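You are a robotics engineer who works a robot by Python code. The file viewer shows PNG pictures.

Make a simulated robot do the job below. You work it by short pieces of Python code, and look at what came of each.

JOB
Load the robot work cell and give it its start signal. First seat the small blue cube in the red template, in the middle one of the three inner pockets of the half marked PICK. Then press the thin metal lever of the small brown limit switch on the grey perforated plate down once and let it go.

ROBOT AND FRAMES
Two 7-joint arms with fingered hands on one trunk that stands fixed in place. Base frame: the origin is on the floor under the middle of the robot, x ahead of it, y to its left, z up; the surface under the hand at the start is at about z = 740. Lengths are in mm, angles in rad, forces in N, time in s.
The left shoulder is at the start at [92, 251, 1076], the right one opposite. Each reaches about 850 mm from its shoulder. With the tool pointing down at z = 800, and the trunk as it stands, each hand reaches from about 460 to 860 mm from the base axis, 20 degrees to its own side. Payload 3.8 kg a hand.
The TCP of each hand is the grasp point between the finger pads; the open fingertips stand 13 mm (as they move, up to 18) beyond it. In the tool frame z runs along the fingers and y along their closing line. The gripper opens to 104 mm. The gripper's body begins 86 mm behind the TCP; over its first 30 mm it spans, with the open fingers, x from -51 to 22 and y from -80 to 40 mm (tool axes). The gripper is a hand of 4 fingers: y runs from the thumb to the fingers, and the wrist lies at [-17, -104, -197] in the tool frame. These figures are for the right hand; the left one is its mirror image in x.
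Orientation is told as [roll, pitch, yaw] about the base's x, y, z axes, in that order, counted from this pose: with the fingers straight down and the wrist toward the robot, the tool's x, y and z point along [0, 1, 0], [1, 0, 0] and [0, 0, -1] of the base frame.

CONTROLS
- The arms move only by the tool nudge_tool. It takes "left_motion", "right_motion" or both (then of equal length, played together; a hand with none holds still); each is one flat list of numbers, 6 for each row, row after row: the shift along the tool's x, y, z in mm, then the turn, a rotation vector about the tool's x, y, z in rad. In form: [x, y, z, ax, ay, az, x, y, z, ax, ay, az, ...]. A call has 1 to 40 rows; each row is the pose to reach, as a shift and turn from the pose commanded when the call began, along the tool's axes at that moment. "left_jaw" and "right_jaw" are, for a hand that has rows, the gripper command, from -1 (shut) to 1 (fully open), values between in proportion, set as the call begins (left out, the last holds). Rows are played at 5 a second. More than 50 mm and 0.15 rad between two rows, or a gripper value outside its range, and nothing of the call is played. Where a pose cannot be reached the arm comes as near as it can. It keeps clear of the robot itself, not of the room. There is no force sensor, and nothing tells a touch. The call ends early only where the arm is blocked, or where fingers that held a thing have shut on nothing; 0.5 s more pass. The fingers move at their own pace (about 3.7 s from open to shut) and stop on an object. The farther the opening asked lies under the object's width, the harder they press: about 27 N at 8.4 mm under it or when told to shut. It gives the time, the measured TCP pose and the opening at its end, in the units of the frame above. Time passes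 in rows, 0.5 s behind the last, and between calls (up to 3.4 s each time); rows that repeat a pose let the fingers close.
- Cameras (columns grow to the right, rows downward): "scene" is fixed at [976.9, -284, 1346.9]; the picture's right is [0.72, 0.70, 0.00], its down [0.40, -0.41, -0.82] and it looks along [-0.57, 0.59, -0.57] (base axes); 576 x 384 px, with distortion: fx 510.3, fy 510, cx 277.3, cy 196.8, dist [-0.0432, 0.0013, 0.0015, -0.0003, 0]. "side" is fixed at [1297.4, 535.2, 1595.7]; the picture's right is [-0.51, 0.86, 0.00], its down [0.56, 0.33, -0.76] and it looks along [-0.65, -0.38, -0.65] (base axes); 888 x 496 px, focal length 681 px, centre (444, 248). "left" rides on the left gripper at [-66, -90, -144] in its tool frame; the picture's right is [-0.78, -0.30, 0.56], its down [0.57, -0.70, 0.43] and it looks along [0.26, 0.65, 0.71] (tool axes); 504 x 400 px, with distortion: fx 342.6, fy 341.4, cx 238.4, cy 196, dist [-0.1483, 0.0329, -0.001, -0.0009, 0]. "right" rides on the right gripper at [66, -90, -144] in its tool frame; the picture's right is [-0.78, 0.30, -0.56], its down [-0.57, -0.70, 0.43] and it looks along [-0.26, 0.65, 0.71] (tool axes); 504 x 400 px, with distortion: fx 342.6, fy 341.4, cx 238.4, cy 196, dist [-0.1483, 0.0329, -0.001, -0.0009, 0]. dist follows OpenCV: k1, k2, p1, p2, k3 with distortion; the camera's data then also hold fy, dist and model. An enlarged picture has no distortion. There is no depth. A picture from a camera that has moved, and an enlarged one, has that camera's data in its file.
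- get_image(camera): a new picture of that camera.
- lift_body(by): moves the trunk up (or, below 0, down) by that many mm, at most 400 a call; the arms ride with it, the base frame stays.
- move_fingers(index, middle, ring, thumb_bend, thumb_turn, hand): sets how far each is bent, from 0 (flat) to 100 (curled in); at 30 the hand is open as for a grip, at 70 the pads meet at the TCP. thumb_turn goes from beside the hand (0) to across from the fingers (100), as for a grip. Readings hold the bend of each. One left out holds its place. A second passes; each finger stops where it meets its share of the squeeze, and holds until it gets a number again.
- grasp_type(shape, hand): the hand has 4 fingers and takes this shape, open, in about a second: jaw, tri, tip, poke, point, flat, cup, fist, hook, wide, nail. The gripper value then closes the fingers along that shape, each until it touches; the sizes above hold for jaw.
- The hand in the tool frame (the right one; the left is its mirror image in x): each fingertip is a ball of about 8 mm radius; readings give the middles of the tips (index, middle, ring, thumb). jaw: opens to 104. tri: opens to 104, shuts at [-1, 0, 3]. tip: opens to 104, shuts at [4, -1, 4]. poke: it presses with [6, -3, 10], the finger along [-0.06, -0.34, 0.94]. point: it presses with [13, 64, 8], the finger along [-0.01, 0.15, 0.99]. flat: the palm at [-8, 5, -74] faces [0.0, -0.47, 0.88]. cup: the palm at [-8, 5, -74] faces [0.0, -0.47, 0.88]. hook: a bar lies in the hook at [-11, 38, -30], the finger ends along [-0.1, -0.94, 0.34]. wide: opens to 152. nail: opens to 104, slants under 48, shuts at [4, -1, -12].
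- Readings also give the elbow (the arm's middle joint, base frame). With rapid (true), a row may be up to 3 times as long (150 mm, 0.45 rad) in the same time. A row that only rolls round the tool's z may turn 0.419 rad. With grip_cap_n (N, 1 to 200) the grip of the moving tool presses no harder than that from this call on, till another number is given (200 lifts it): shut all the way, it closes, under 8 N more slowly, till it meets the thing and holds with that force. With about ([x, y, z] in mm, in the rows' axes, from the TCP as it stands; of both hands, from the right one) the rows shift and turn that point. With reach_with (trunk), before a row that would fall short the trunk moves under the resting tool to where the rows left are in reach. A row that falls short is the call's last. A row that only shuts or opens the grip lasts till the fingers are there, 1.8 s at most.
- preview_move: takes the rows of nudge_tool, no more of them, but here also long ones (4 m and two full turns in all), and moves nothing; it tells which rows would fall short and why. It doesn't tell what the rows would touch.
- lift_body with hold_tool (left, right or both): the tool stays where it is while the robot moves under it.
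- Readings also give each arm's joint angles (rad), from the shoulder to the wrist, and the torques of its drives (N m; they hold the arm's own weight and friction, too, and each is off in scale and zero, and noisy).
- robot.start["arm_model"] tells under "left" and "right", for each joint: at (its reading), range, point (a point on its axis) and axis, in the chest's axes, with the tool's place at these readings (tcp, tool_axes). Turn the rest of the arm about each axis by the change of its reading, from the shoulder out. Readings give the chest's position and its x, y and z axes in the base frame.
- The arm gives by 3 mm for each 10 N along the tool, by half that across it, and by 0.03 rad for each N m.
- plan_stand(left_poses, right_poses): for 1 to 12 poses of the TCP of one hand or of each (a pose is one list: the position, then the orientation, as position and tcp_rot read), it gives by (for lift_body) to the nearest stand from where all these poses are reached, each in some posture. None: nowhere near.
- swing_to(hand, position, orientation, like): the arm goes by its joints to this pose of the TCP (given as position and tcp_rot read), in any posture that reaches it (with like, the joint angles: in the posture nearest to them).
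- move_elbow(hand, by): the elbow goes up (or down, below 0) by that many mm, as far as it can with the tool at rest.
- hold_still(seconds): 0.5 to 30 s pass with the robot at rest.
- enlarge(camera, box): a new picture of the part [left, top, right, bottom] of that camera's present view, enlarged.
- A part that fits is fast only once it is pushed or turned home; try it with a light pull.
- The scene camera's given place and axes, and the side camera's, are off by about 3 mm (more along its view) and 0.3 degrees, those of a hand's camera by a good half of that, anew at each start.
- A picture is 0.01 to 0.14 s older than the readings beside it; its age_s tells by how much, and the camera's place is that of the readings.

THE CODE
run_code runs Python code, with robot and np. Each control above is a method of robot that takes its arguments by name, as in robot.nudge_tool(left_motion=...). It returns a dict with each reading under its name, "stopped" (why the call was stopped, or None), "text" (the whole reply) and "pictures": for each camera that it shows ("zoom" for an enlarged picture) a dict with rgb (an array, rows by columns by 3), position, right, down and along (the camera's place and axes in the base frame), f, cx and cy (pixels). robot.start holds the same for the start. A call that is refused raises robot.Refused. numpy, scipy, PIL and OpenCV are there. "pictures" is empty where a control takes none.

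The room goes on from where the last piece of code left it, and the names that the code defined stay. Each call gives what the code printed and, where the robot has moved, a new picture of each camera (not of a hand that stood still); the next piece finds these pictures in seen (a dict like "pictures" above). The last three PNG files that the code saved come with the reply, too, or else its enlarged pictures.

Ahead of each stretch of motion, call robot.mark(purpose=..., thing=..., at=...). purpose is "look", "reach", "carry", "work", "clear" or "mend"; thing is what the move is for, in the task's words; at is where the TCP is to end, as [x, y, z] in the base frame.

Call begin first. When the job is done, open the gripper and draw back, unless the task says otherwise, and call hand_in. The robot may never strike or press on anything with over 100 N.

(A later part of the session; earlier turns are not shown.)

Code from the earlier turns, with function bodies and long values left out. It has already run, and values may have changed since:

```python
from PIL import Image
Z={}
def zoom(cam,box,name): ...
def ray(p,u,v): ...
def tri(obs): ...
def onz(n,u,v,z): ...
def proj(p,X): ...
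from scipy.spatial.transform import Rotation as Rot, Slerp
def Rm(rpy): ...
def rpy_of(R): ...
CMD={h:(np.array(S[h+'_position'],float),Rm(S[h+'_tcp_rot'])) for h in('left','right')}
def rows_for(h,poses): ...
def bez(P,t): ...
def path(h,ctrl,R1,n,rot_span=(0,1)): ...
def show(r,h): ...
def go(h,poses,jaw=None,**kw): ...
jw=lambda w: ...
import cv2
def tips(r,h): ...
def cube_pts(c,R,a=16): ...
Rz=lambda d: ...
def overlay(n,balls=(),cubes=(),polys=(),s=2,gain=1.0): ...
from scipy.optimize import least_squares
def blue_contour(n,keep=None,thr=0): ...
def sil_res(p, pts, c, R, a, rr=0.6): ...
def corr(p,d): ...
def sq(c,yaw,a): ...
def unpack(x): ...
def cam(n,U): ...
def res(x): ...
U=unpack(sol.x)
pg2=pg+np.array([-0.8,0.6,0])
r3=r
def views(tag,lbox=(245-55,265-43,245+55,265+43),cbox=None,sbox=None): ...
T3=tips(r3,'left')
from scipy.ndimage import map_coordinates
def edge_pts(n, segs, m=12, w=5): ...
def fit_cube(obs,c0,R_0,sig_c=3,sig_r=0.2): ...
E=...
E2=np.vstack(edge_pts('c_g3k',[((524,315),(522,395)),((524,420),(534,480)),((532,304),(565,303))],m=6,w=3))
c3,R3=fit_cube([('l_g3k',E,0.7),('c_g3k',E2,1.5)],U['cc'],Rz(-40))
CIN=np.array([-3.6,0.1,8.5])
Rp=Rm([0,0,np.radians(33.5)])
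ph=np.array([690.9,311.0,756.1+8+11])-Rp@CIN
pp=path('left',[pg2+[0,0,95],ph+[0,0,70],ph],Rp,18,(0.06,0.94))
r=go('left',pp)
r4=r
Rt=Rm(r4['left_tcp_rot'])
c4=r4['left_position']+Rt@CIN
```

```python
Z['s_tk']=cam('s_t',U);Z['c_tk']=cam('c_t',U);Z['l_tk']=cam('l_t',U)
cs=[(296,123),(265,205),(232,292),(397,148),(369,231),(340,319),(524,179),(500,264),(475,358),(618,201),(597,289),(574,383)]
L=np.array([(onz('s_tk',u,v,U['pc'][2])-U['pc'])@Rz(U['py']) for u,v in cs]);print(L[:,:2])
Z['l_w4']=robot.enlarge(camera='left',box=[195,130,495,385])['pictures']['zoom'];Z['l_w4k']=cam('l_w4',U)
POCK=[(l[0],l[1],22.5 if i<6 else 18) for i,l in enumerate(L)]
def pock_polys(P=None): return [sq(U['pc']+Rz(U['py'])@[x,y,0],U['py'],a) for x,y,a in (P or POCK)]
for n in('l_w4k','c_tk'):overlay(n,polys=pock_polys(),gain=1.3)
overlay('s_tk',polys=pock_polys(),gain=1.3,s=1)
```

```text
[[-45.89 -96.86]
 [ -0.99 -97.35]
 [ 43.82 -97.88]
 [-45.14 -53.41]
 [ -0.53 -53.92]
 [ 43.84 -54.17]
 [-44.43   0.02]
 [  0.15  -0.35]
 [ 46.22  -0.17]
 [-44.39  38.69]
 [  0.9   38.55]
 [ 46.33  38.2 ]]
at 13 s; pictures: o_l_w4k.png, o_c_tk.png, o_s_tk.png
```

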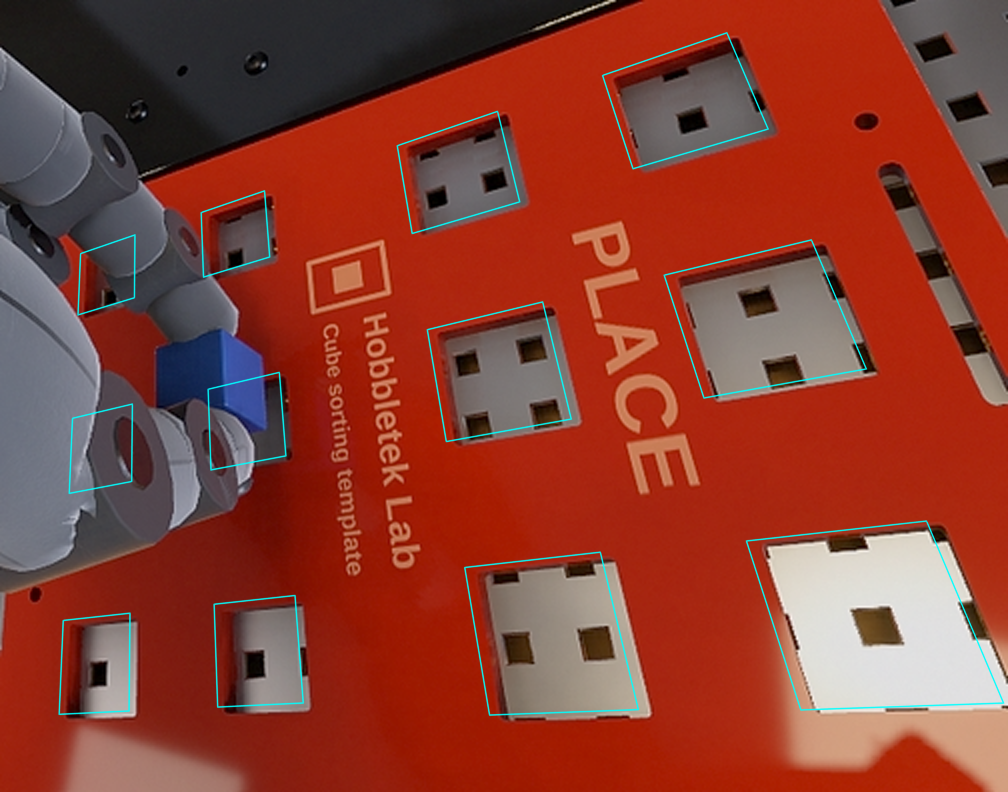

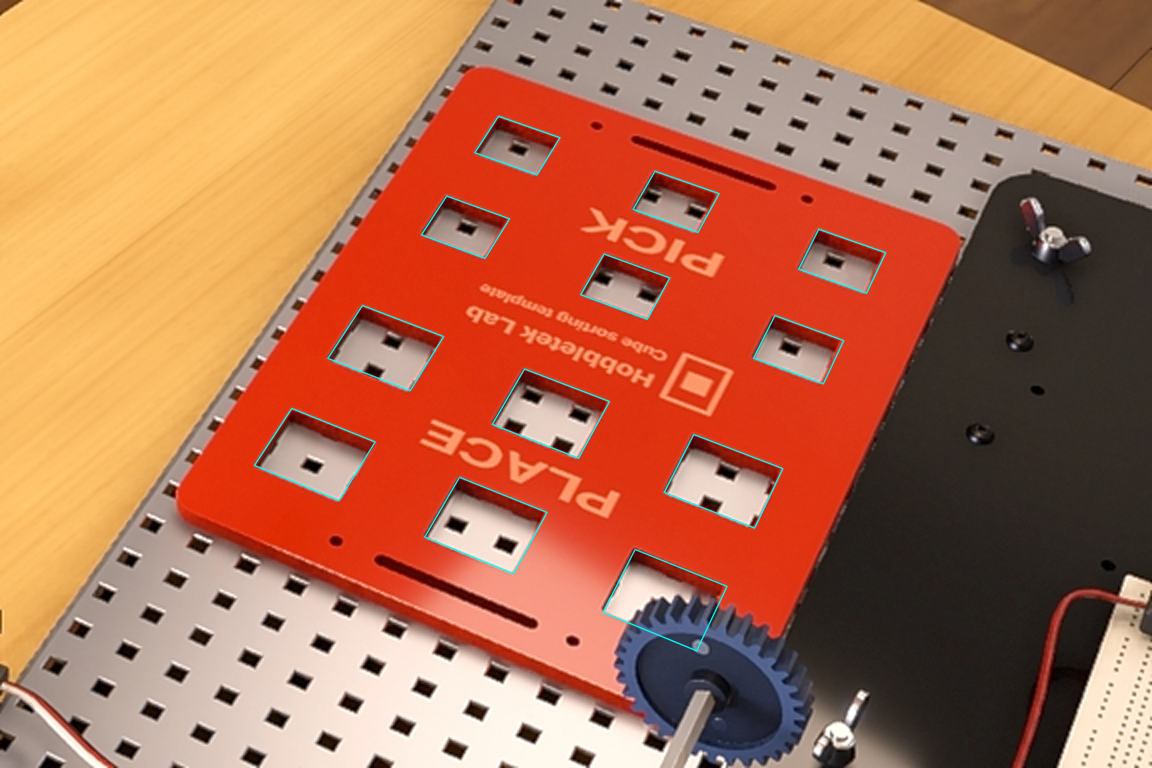

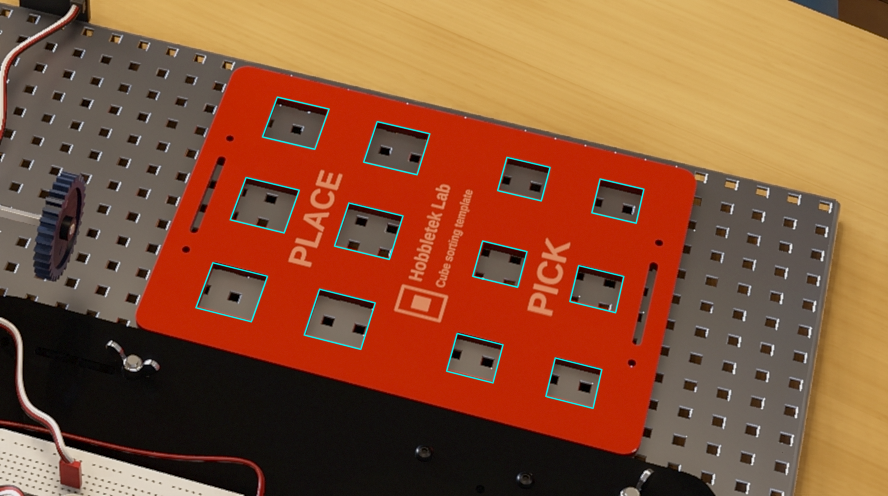

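```python
TM=dict(c=U['pc'].copy(),yaw=12.9,dx=45.,ys=np.array([-97.2,-53.7,0,38.6]),a=np.array([22.3,18.]))
def tm_polys(TM):
    return [sq(TM['c']+Rz(TM['yaw'])@[i*TM['dx'],y,0],TM['yaw'],TM['a'][int(j>1)]) for j,y in enumerate(TM['ys']) for i in(-1,0,1)]
def rim_pts(p,TM,wmm=1.2):
    im=p['rgb'].astype(float);G=cv2.GaussianBlur(im[...,1],(0,0),0.5);Rr=cv2.GaussianBlur(im[...,0],(0,0),0.5);Bb=cv2.GaussianBlur(im[...,2],(0,0),0.5);out=[]
    H,W=G.shape
    for k,P in enumerate(tm_polys(TM)):
        for e in range(4):
            a,b=P[e],P[(e+1)%4];mid=(a+b)/2;no=mid-P.mean(0);no/=np.linalg.norm(no)
            if no@(p['position']-mid)<20: continue
            for t in np.linspace(.15,.85,9):
                X=a+(b-a)*t;s=np.linspace(-wmm,wmm,41);q=proj(p,X+s[:,None]*no)
                if q.min()<2 or q[:,0].max()>W-2 or q[:,1].max()>H-2:continue
                g,rr,bb=[map_coordinates(A,[q[:,1]-.5,q[:,0]-.5],order=1) for A in(G,Rr,Bb)]
                if not(rr[-1]>2*g[-1] and rr[-1]>80 and rr[0]<1.45*g[0] and g[0]>g[-1]+22 and bb[0]<1.4*rr[0]):continue
                if abs(g[0]-g[6])>0.25*(g[0]-g[-1]):continue
                v=np.clip((g-g[-4:].mean())/(g[:4].mean()-g[-4:].mean()),0,1);s0=-wmm+2*wmm*np.trapezoid(v)/40
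                out.append((k,e,proj(p,X+s0*no)))
    return out
def rim_res(p,TM,obs):
    Q=proj(p,np.array(tm_polys(TM)));k=np.array([o[0] for o in obs]);e=np.array([o[1] for o in obs]);q=np.array([o[2] for o in obs])
    a=Q[k,e];d=Q[k,(e+1)%4]-a;d/=np.linalg.norm(d,axis=1)[:,None]
    return d[:,0]*(q-a)[:,1]-d[:,1]*(q-a)[:,0]
if not hasattr(np,'trapezoid'):np.trapezoid=np.trapz
Z['s_pk']=cam('s_p',U);Z['c_pk']=cam('c_p',U)
def tmx(x): return dict(c=np.r_[x[0:2],U['pc'][2]],yaw=x[2],dx=x[3],ys=np.r_[x[4:6],0,x[6]],a=x[7:9])
x=np.r_[TM['c'][:2],12.9,45,-97.2,-53.7,38.6,22.3,18,-1.6,-0.6,0,0,0,0]
names=['s_tk','c_tk','s_pk','c_pk','c_h4k','l_w4k','l_h4k']
cm=lambda n,x:corr(Z[n],x[9:15]) if n[0]=='l' else Z[n]
for it in range(3):
    OB={n:rim_pts(cm(n,x),tmx(x),1.6 if n in('s_tk','c_tk','l_w4k') else 1.0) for n in names}
    s=least_squares(lambda x:np.concatenate([rim_res(cm(n,x),tmx(x),OB[n])/0.5 for n in names]+[x[9:15]/[2,2,2,5,5,5]]),x,loss='soft_l1');x=s.x
    print({n:(len(OB[n]),round(float(np.median(abs(rim_res(cm(n,x),tmx(x),OB[n])))),2)) for n in names},x)
TM=tmx(x);d4=x[9:15];Z['l_h4r']=corr(Z['l_h4k'],d4)
E=np.vstack(edge_pts('l_h4k',[((268,223),(298,215)),((405,180),(438,172)),((465,178),(560,245)),((571,268),(583,455)),((256,240),(255,390)),((540,480),(570,473))],w=4))
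E2=np.vstack(edge_pts('c_h4k',[((600,241),(725,287)),((528,441),(660,488)),((527,378),(519,425)),((672,476),(688,442)),((578,260),(584,248))],m=10,w=3))
c4,R4=fit_cube([('l_h4r',E,0.7),('c_h4k',E2,0.7)],c4,Rz(13))
print('offset in template axes',(c4-TM['c'])@Rz(TM['yaw']),'base',c4-TM['c'])
for n in('l_h4r','c_h4k'): overlay(n,[],[cube_pts(c4,R4)],tm_polys(TM),gain=1.5)
```

```text
{'s_tk': (171, 0.29), 'c_tk': (145, 0.24), 's_pk': (64, 0.13), 'c_pk': (39, 0.26), 'c_h4k': (62, 0.36), 'l_w4k': (87, 0.22), 'l_h4k': (7, 0.68)} [690.89 310.99  12.95  44.93 -97.33 -53.91  38.41  22.47  18.1   -4.53  -1.23   1.19  -4.3   14.32  -5.49]
{'s_tk': (168, 0.33), 'c_tk': (147, 0.25), 's_pk': (66, 0.16), 'c_pk': (39, 0.27), 'c_h4k': (62, 0.35), 'l_w4k': (86, 0.2), 'l_h4k': (10, 0.54)} [690.89 310.99  12.96  44.93 -97.34 -53.92  38.39  22.47  18.1   -5.49  -1.75   1.27  -7.71  18.75  -6.91]
{'s_tk': (168, 0.32), 'c_tk': (147, 0.25), 's_pk': (66, 0.17), 'c_pk': (39, 0.27), 'c_h4k': (62, 0.35), 'l_w4k': (89, 0.23), 'l_h4k': (10, 0.56)} [690.89 310.99  12.96  44.94 -97.35 -53.92  38.39  22.47  18.1   -5.44  -1.82   1.31  -8.1   18.56  -6.92]
cube [692.85 308.98 777.06] rpy deg [-0.88  2.72 15.21] rms 1.173573578472268 sd [0.02 0.04 0.05 0.36 0.3  0.25]
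offset in template axes [ 1.45 -2.4  20.97] base [ 1.95 -2.01 20.97]
at 13 s; pictures: o_l_h4r.png, o_c_h4k.png
```

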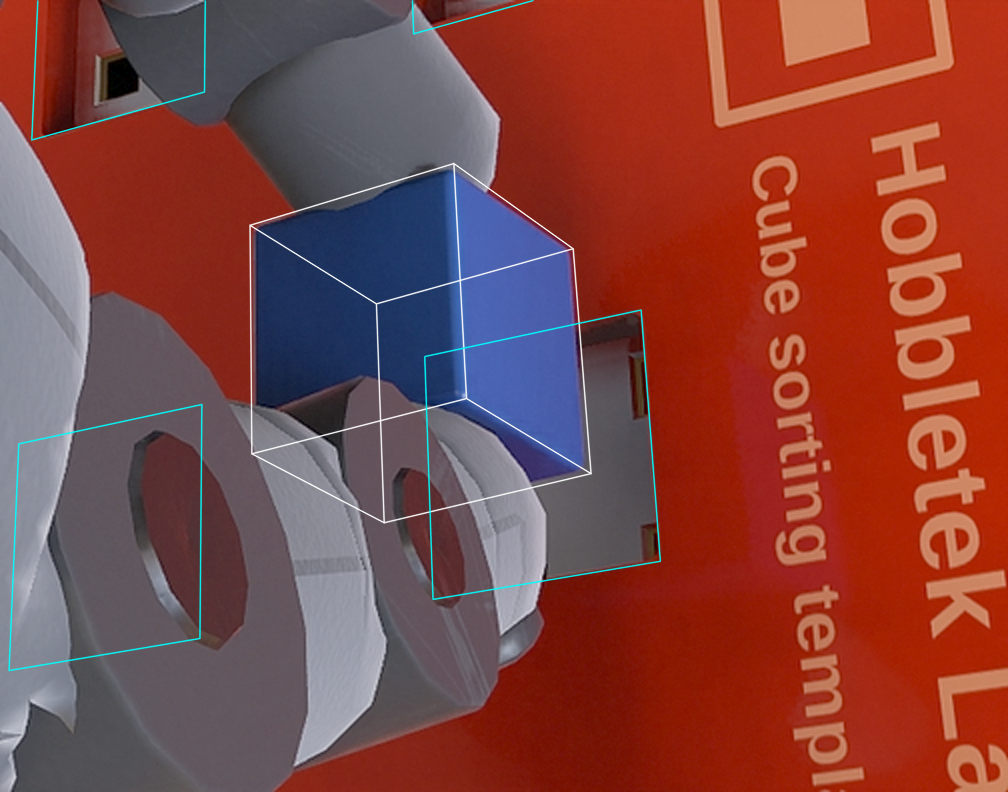

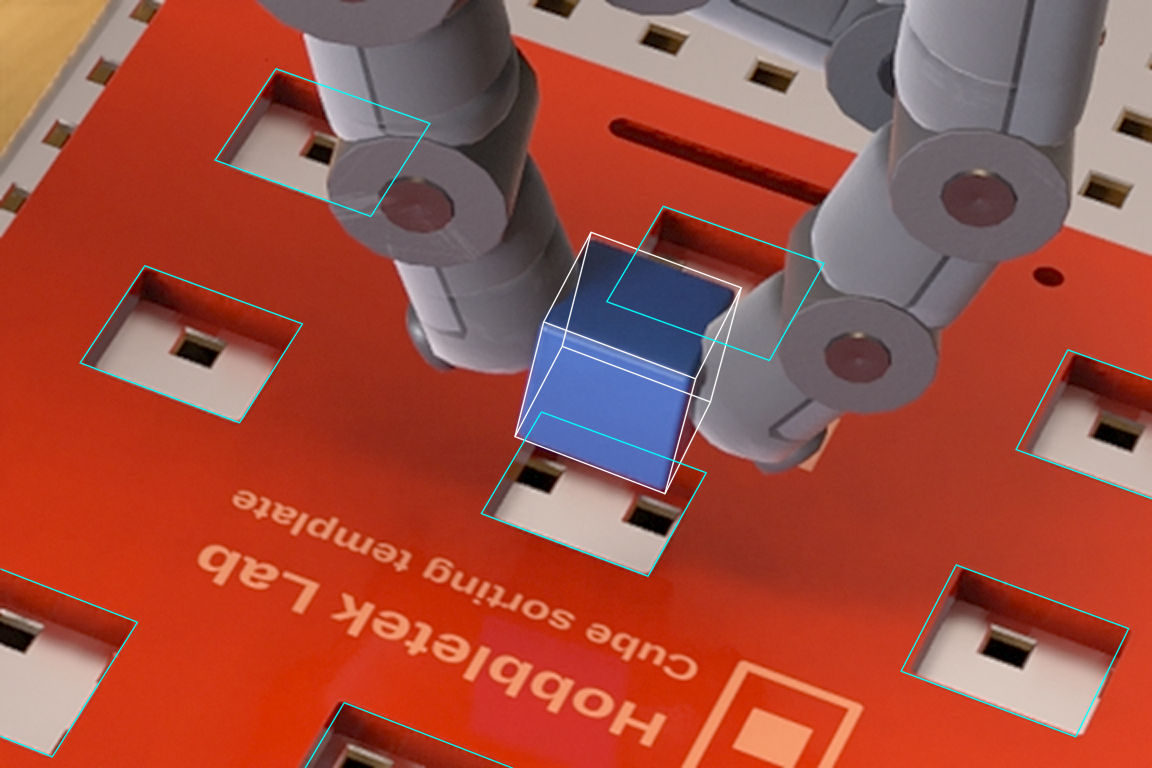

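```python
g=robot.get_image(camera='left');print(g['text'],list(g.keys()))
for n in('l_h4','l_w4'):print(n,{k:np.round(v,4).tolist() for k,v in Z[n].items() if k!='rgb'})
views('h5',lbox=[265-60,270-47,265+60,270+47],cbox=[402-36,268-24,402+36,268+24])
print({k:np.round(v,4).tolist() for k,v in Z['l_h5'].items() if k!='rgb'})
for a,b in(('l_h4','l_h5'),('c_h4','c_h5')):
    d=np.abs(Z[a]['rgb'].astype(float)-Z[b]['rgb']);print(d.mean(),d.max());Image.fromarray(np.clip(d*5,0,255).astype(np.uint8)).save('d_'+a+'.png')
```

```text
taken ['stopped', 'text', 'taken', 'pictures']
l_h4 {'position': [651.7, 205.8, 929.6], 'right': [0.1833, -0.8091, -0.5583], 'down': [-0.8981, 0.093, -0.4297], 'along': [0.3996, 0.5802, -0.7096], 'f': 1382.4, 'cx': 140.3, 'cy': -109.7, 'age_s': 0.033}
l_w4 {'position': [651.7, 205.8, 929.6], 'right': [0.1833, -0.8091, -0.5583], 'down': [-0.8981, 0.093, -0.4297], 'along': [0.3996, 0.5802, -0.7096], 'f': 465.6, 'cx': 82.2, 'cy': 98.6, 'age_s': 0.033}
{'position': [651.7, 205.8, 929.6], 'right': [0.1833, -0.8091, -0.5583], 'down': [-0.8981, 0.093, -0.4297], 'along': [0.3996, 0.5802, -0.7096], 'f': 1382.4, 'cx': 140.3, 'cy': -109.7, 'age_s': 0.033}
5.051042835765058 19.0
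0.8229890046296297 5.0
at 13 s; pictures: d_l_h4.png, d_c_h4.png
```

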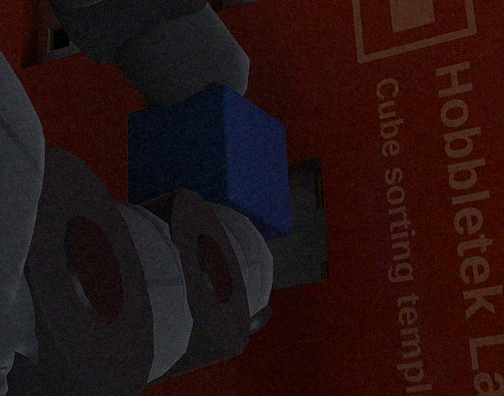

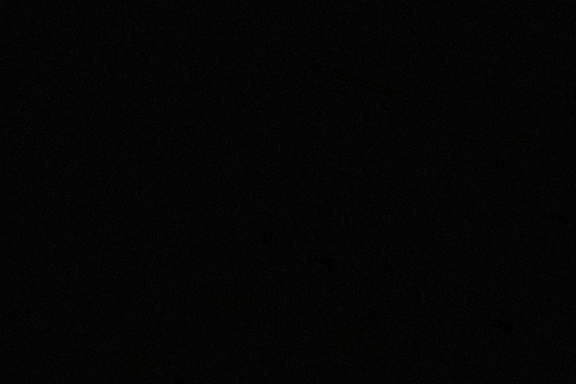

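```python
def reg(names,sig,d0=None,TM_=None):
    TM_=TM_ or TM;d=np.zeros(6) if d0 is None else np.array(d0,float)
    for it in range(3):
        OB={n:rim_pts(corr(Z[n],d),TM_,1.6 if Z[n]['f']<700 else 1.0) for n in names};OB={n:o for n,o in OB.items() if o}
        d=least_squares(lambda d:np.concatenate([rim_res(corr(Z[n],d),TM_,OB[n])/0.5 for n in OB]+[d/sig]),d,loss='soft_l1').x
    print(d,{n:(len(OB[n]),round(float(np.median(abs(rim_res(corr(Z[n],d),TM_,OB[n])))),2)) for n in OB});return d
ext=[]
for i,b in enumerate(([195,325,300,400],[325,220,425,298],[335,310,440,392],[315,150,415,228],[400,200,500,278],[235,180,325,250])):
    n='l_x%d'%i;Z[n]=robot.enlarge(camera='left',box=b)['pictures']['zoom'];Z[n+'k']=cam(n,U);ext.append(n+'k')
for a in(18.1,17.9):
  TM2=dict(TM);TM2['a']=np.array([a+4.37,a])
  Z['c_h4r']=corr(Z['c_h4k'],reg(['c_h4k'],np.array([1,1,.01,.01,.01,.01]),TM_=TM2))
  for sig in([2,2,2,5,5,5],[2,2,2,.3,.3,.3]):
    d=reg(ext+['l_h4k'],np.array(sig),[-1.6,-.6,0,0,0,0],TM2);Z['l_h4r']=corr(Z['l_h4k'],d)
    c,R=fit_cube([('l_h4r',E,0.7),('c_h4r',E2,0.7)],c4,R4);print('   offset',c-TM['c'])
Z['l_w4r']=corr(Z['l_w4k'],d);overlay('l_w4r',polys=tm_polys(TM),gain=1.3)
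```

```text
[-0.02  0.03  0.    0.    0.    0.  ] {'c_h4k': (62, 0.4)}
[-1.67  1.26  0.34 11.06 -0.6  -4.23] {'l_x0k': (15, 0.3), 'l_x1k': (13, 0.2), 'l_x2k': (9, 0.1), 'l_x3k': (18, 0.39), 'l_x4k': (7, 0.11), 'l_x5k': (5, 2.5), 'l_h4k': (6, 1.17)}
cube [693.08 308.55 777.51] rpy deg [-0.29  2.24 14.89] rms 1.5923119997081518 sd [0.02 0.05 0.06 0.44 0.33 0.29]
   offset [ 2.18 -2.44 21.41]
[-1.45 -0.38  1.11  2.16  0.11 -0.16] {'l_x0k': (15, 0.15), 'l_x1k': (13, 0.25), 'l_x2k': (9, 0.04), 'l_x3k': (17, 2.95), 'l_x4k': (7, 0.42), 'l_x5k': (5, 0.45), 'l_h4k': (5, 0.42)}
cube [693.12 308.37 777.52] rpy deg [ 0.26  2.42 15.15] rms 1.536056351634483 sd [0.02 0.05 0.05 0.43 0.33 0.28]
   offset [ 2.23 -2.62 21.42]
[-0.08 -0.06  0.    0.    0.    0.  ] {'c_h4k': (62, 0.43)}
[-1.74  1.21  0.44 11.09 -0.68 -4.17] {'l_x0k': (15, 0.32), 'l_x1k': (13, 0.2), 'l_x2k': (9, 0.1), 'l_x3k': (18, 0.36), 'l_x4k': (7, 0.11), 'l_x5k': (5, 2.41), 'l_h4k': (6, 1.16)}
cube [693.06 308.47 777.76] rpy deg [-0.16  2.35 14.95] rms 1.8423218834993995 sd [0.02 0.05 0.06 0.46 0.34 0.3 ]
   offset [ 2.17 -2.52 21.66]
[-1.54 -0.44  1.21  2.08  0.11 -0.15] {'l_x0k': (15, 0.11), 'l_x1k': (13, 0.18), 'l_x2k': (9, 0.05), 'l_x3k': (18, 2.98), 'l_x4k': (7, 0.41), 'l_x5k': (5, 0.49), 'l_h4k': (5, 0.47)}
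cube [693.11 308.3  777.74] rpy deg [ 0.5   2.58 15.29] rms 1.766651286550054 sd [0.02 0.05 0.06 0.45 0.34 0.29]
   offset [ 2.21 -2.69 21.64]
at 13 s; pictures: o_l_w4r.png
```

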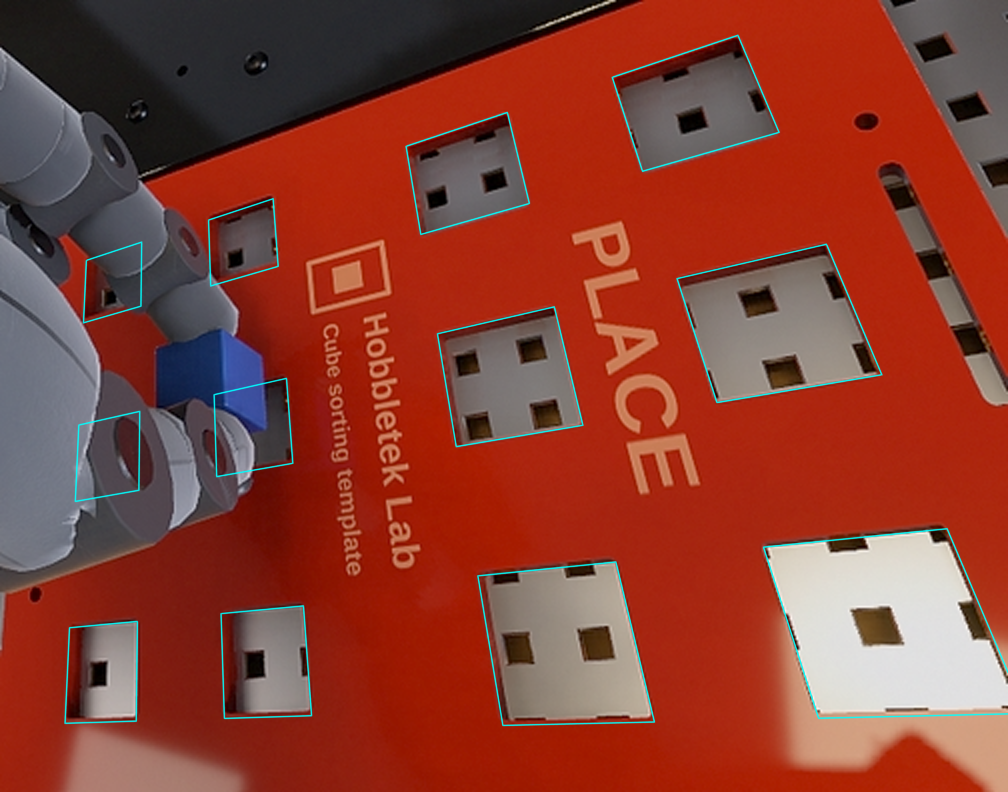

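```python
def corrected(dc,dR):
    p,R=CMD['left'];c=p+R@CIN;R2=dR@R;return c+np.array(dc)-R2@CIN,R2
dR=Rz(-2)@Rot.from_rotvec(Rz(15)[:,1]*np.radians(-2)).as_matrix()
p5,R5=corrected([-2.0,2.2,-10.3],dR)
p,R=CMD['left']
r=go('left',path('left',[p5+[0,0,4],p5],R5,4));r5=r
print(np.array(r5['left_position'])+Rm(r5['left_tcp_rot'])@CIN-(np.array(r4['left_position'])+Rm(r4['left_tcp_rot'])@CIN))
views('h6',lbox=[265-60,270-47,265+60,270+47],cbox=[402-36,268-24,402+36,268+24],sbox=[520-50,385-28,520+50,385+28])
Z['l_w6']=robot.enlarge(camera='left',box=[185,130,435,395])['pictures']['zoom'];Z['l_w6k']=cam('l_w6',U)
d6=reg(['l_w6k'],np.array([2,2,2,2,2,2]),[-1.6,-.6,0,0,0,0]);Z['l_h6r']=corr(Z['l_h6k'],d6);Z['l_w6r']=corr(Z['l_w6k'],d6)
for n in('l_h6r','c_h6k','l_w6r'): overlay(n,[],[],tm_polys(TM),gain=1.5)
```

```text
t 13.9 stopped None
  position [687.9, 313.8, 774.4]
  tcp_rot [-0.011, -0.033, 0.554]
  grip_width 10.4
  shape tip
  bend [66.0, 100.0, 100.0, 66.0, 100.0]
  fingertips [[-7.5, 13.1, 3.6], [10.9, -1.4, -58.3], [30.1, -5.4, -63.3], [1.1, -14.1, 3.6]]
  joint angles [1.03, 0.55, -0.698, 1.482, 0.3, -1.515, 1.033]
  joint torques [15.29, 1.89, 6.89, 4.65, -0.63, 0.54, -0.03]
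  elbow [319.8, 404.2, 902.0]
  chest [78.4, 0.9, 1078.6]
  cmd [686.65 316.15 773.25] [-0.0111, -0.0331, 0.55]
[ -1.06   1.49 -12.76]
[-3.   -0.79  0.09  0.14  9.03 -4.53] {'l_w6k': (83, 0.2)}
at 14 s; pictures: scene, left, side, o_l_h6r.png, o_c_h6k.png, o_l_w6r.png
```

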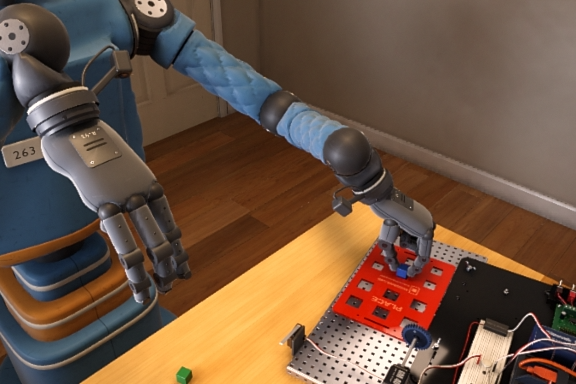

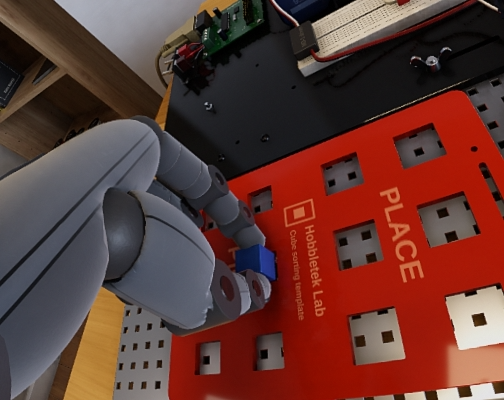

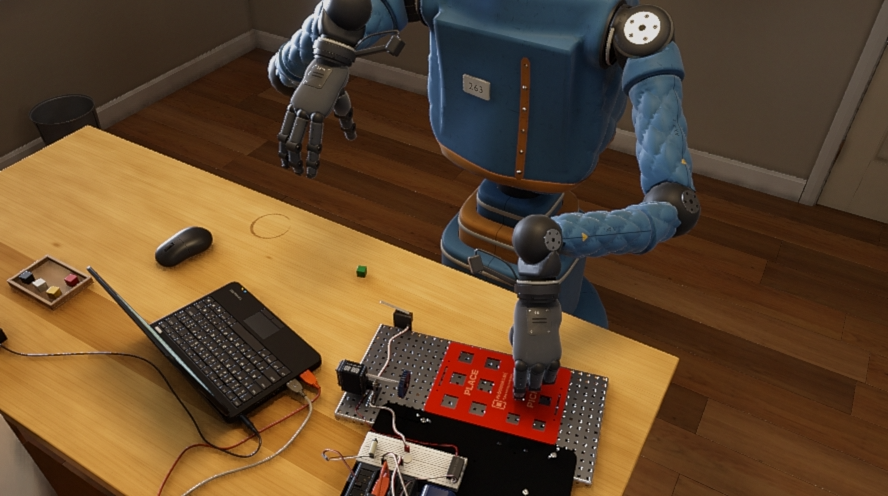

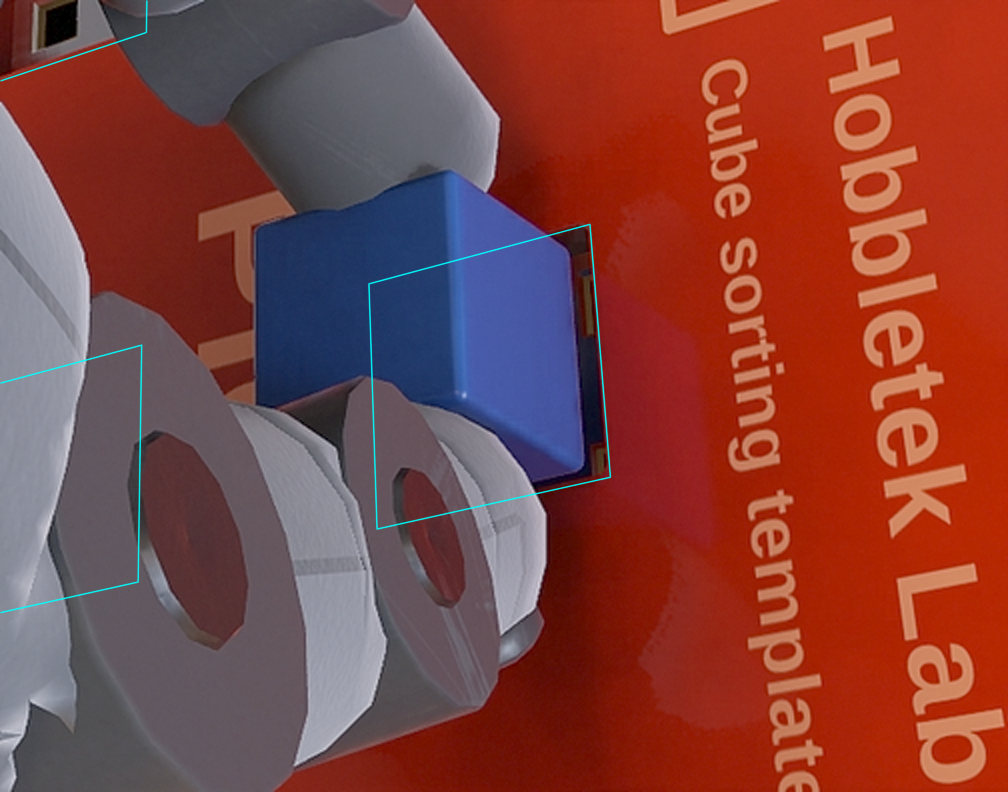

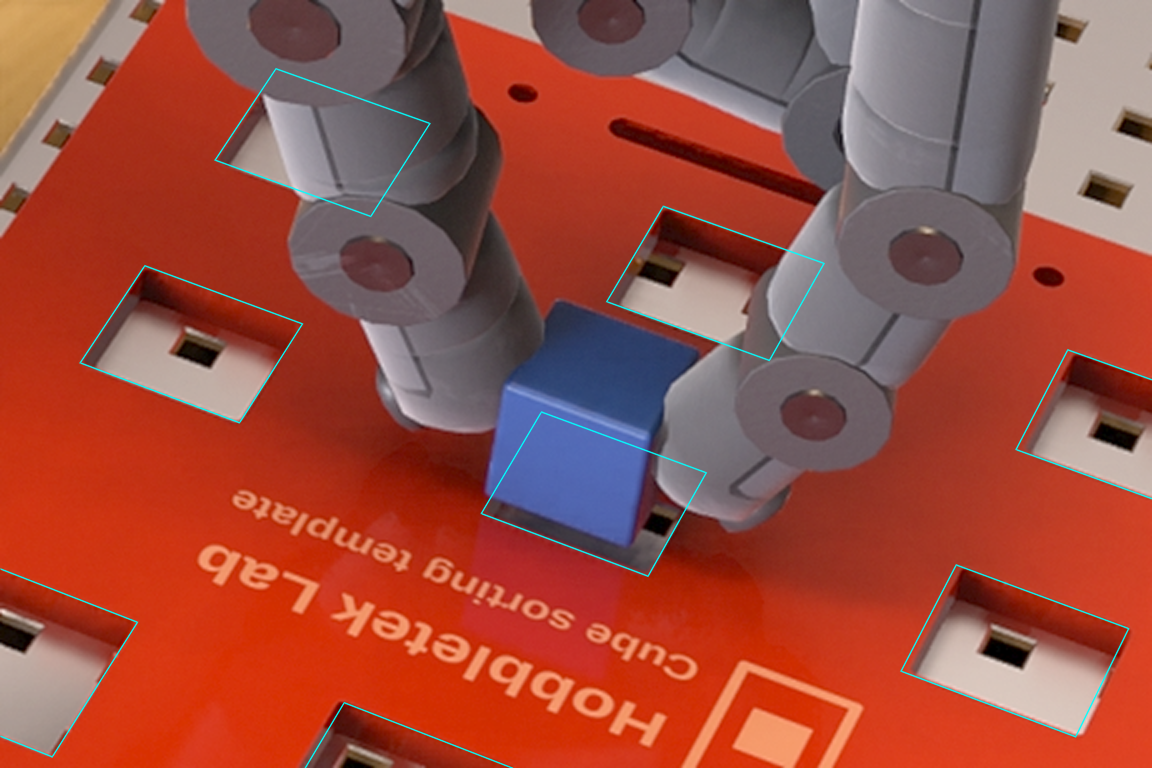

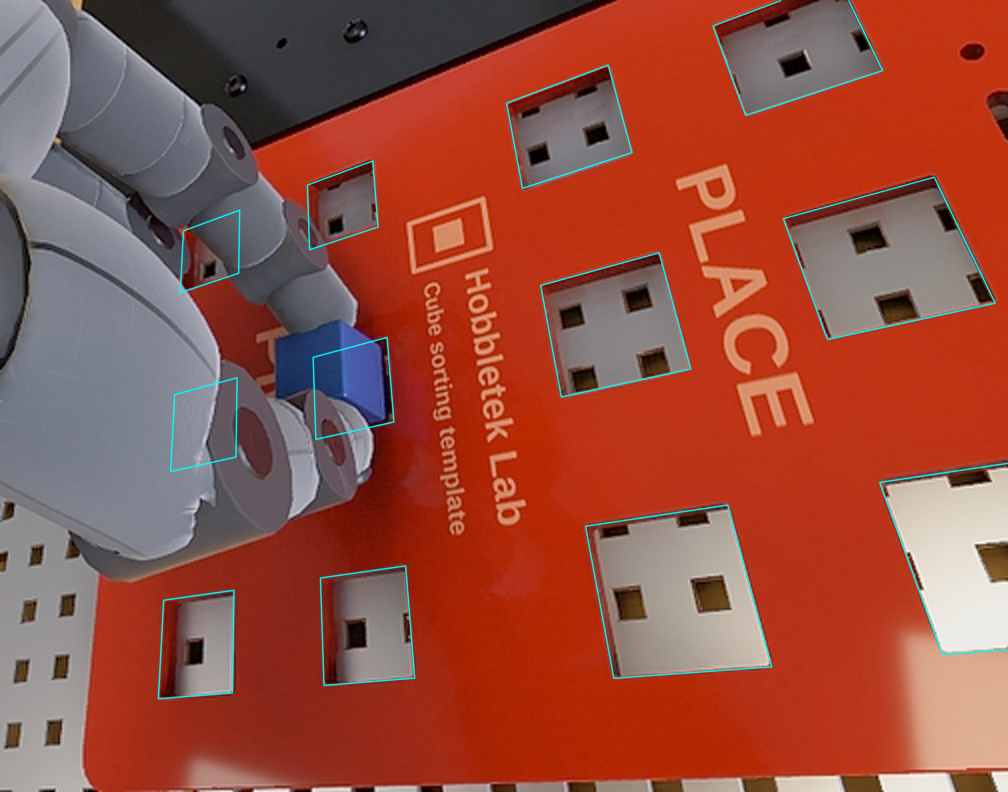

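```python
E6=np.vstack(edge_pts('l_h6k',[((268,223),(298,215)),((405,180),(438,172)),((465,178),(545,234)),((571,268),(583,455)),((256,240),(255,390)),((540,480),(570,473))],w=3))
E62=np.vstack(edge_pts('c_h6k',[((565,302),(690,346)),((496,501),(625,544)),((494,440),(487,485)),((638,535),(652,502)),((544,320),(550,308))],m=10,w=3))
c6,R6=fit_cube([('l_h6r',E6,0.7),('c_h6k',E62,0.7)],TM['c']+[0,0,10],Rz(13))
print('offset in template axes',(c6-TM['c'])@Rz(TM['yaw']),'base',c6-TM['c'])
print('bottom corners',((cube_pts(c6,R6)-TM['c'])@Rz(TM['yaw']))[::2])
for n in('l_h6r','c_h6k'): overlay(n,[],[cube_pts(c6,R6)],tm_polys(TM),gain=1.5)
```

```text
cube [689.8  310.27 765.9 ] rpy deg [-0.79  0.7  13.22] rms 0.757141631118235 sd [0.02 0.04 0.05 0.36 0.3  0.26]
offset in template axes [-1.23 -0.46  9.8 ] base [-1.1  -0.72  9.8 ]
bottom corners [[-9.29 -8.61  2.01]
 [-9.36  7.39  1.79]
 [ 6.71 -8.53  1.82]
 [ 6.63  7.47  1.6 ]]
at 14 s; pictures: o_l_h6r.png, o_c_h6k.png
```

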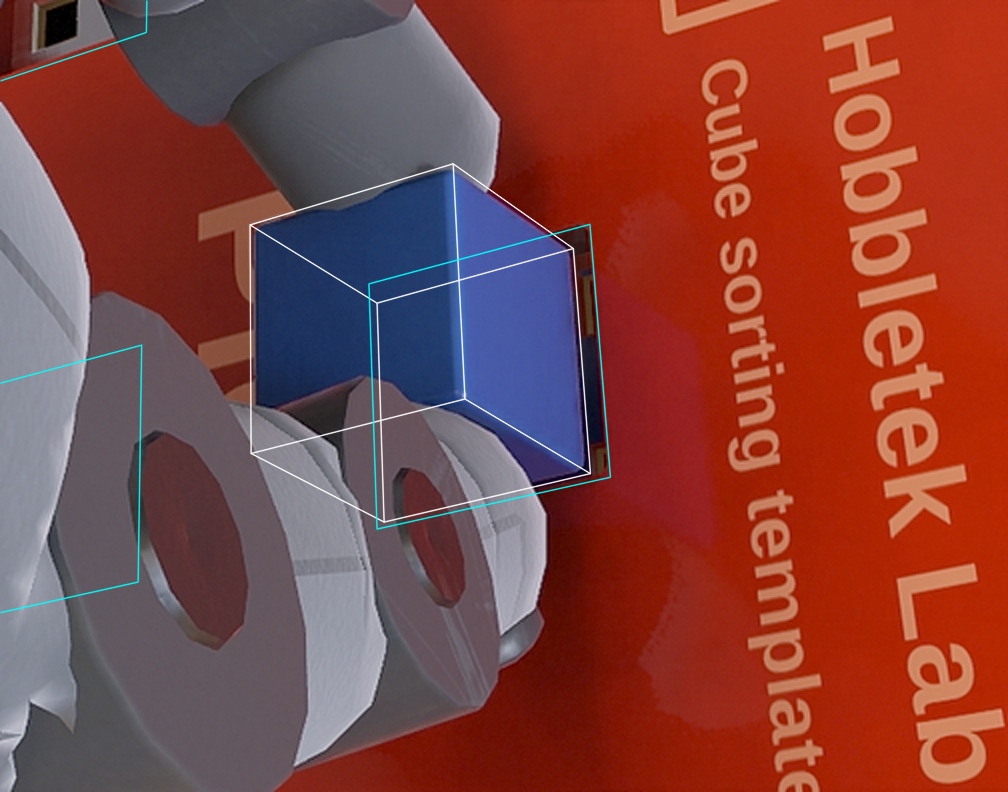

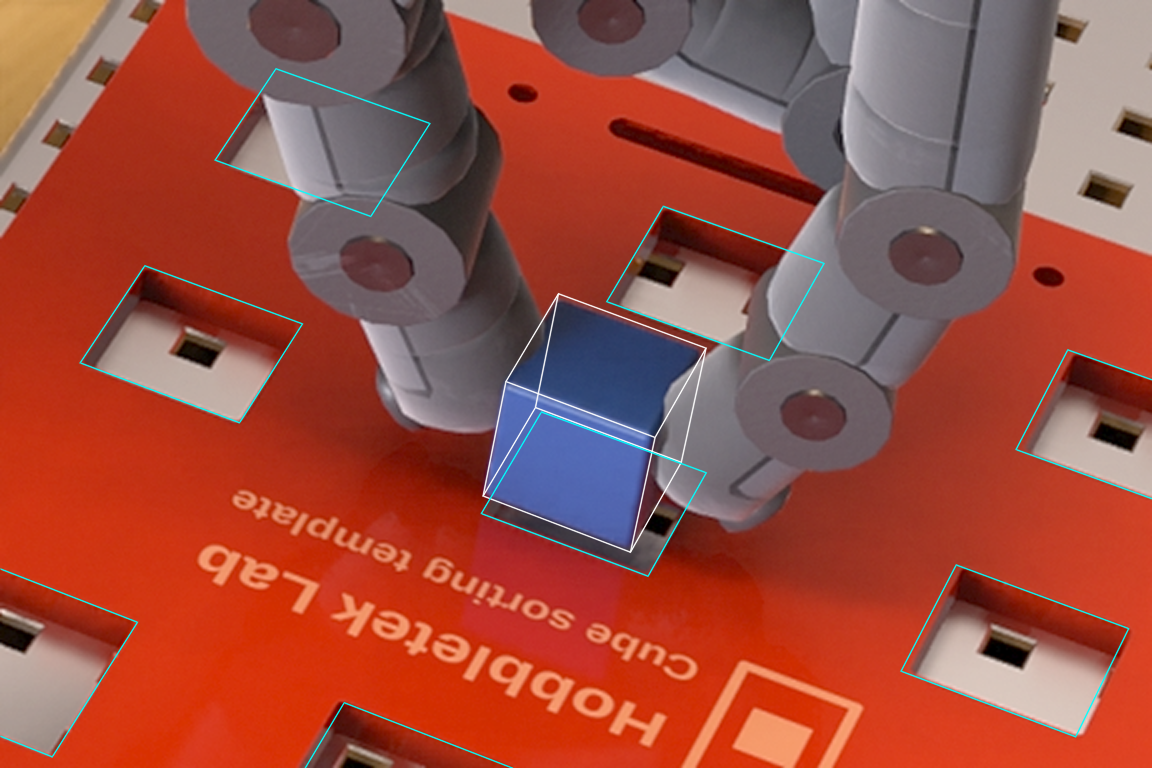

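```python
p,R=CMD['left']
r=go('left',[(p+np.array([1.2,0.75,dz]),R) for dz in(-0.4,-1.3,-2.8,-4.5,-5.8)]);r7=r
def look(tag):
    views(tag,lbox=[265-60,270-47,265+60,270+47],cbox=[402-36,268-24,402+36,268+24])
    Z['l_w'+tag]=robot.enlarge(camera='left',box=[185,130,435,395])['pictures']['zoom'];Z['l_wk'+tag]=cam('l_w'+tag,U)
    d=reg(['l_wk'+tag],np.array([2,2,2,2,2,2]),[-1.6,-.6,0,0,0,0]);Z['l_'+tag+'r']=corr(Z['l_'+tag+'k'],d)
    for n in('l_'+tag+'r','c_'+tag+'k'): overlay(n,[],[],tm_polys(TM),gain=1.5)
look('h7')
```

```text
t 15.3 stopped None
  position [689.2, 314.4, 770.3]
  tcp_rot [-0.012, -0.033, 0.548]
  grip_width 10.4
  shape tip
  bend [66.0, 100.0, 100.0, 66.0, 100.0]
  fingertips [[-7.5, 13.1, 3.6], [10.9, -1.4, -58.3], [30.1, -5.4, -63.3], [0.0, -13.7, 2.5]]
  joint angles [1.026, 0.55, -0.698, 1.47, 0.3, -1.497, 1.026]
  joint torques [13.76, 3.12, 6.67, 4.63, -0.45, 0.35, -0.1]
  elbow [314.7, 401.3, 902.4]
  chest [78.2, 0.7, 1078.6]
  cmd [687.85 316.9  767.45] [-0.0111, -0.0331, 0.55]
[-2.57 -2.26  1.13 -3.6   8.33 -7.11] {'l_wkh7': (84, 0.25)}
at 15 s; pictures: scene, left, side, o_l_h7r.png, o_c_h7k.png
```

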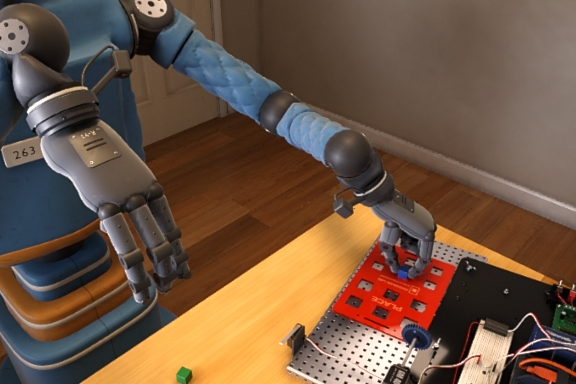

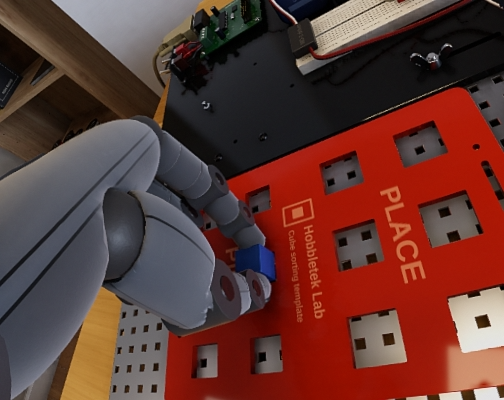

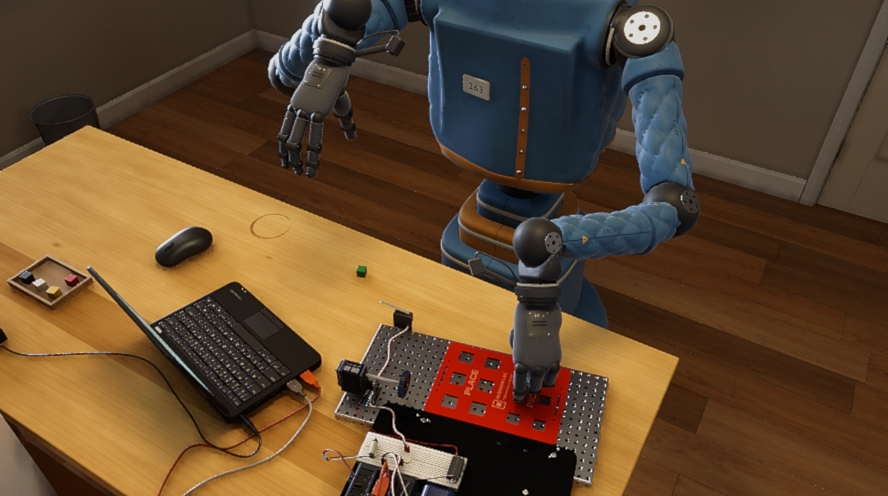

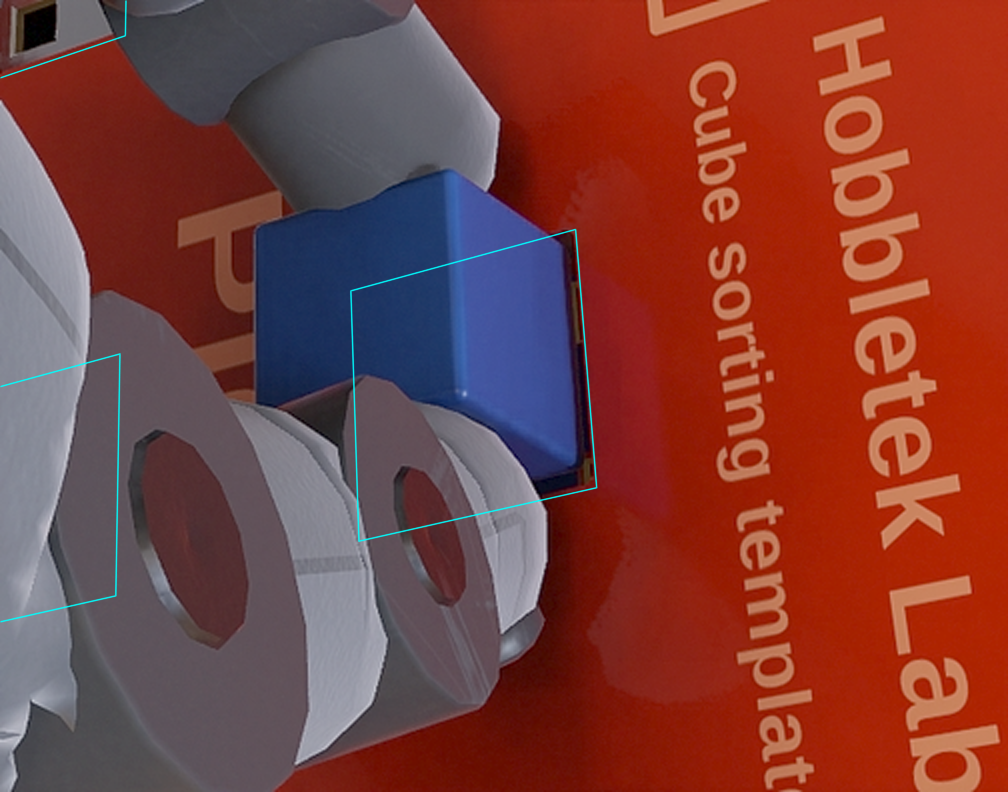

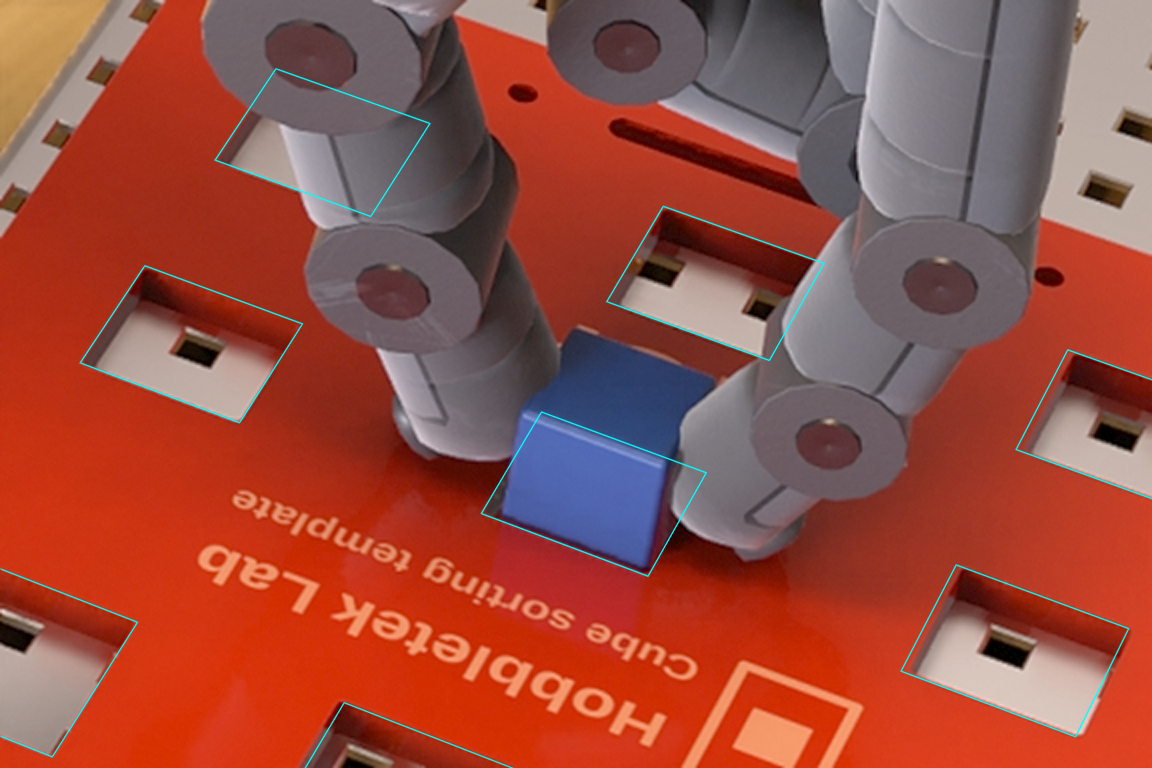

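```python
E7=np.vstack(edge_pts('l_h7k',[((268,223),(298,215)),((405,180),(438,172)),((465,178),(540,229)),((565,268),(578,450)),((256,240),(255,390)),((540,478),(565,471))],w=3))
E72=np.vstack(edge_pts('c_h7k',[((590,333),(705,373)),((513,524),(638,566)),((511,465),(503,508)),((652,555),(668,520)),((562,346),(570,333))],m=10,w=2))
c7,R7=fit_cube([('l_h7r',E7,0.7),('c_h7k',E72,0.7)],TM['c']+[1,0,8],Rz(13))
print('offset in template axes',(c7-TM['c'])@Rz(TM['yaw']),'base',c7-TM['c'])
print('bottom corners',((cube_pts(c7,R7)-TM['c'])@Rz(TM['yaw']))[::2])
for n in('l_h7r','c_h7k'): overlay(n,[],[cube_pts(c7,R7)],tm_polys(TM),gain=1.5)
```

```text
cube [691.46 311.42 762.41] rpy deg [ 0.69  1.38 13.9 ] rms 2.3857457851416397 sd [0.04 0.07 0.08 0.66 0.69 0.45]
offset in template axes [0.64 0.29 6.31] base [0.56 0.43 6.31]
bottom corners [[-7.42 -7.75 -1.59]
 [-7.68  8.25 -1.39]
 [ 8.58 -7.48 -1.97]
 [ 8.32  8.51 -1.78]]
at 15 s; pictures: o_l_h7r.png, o_c_h7k.png
```

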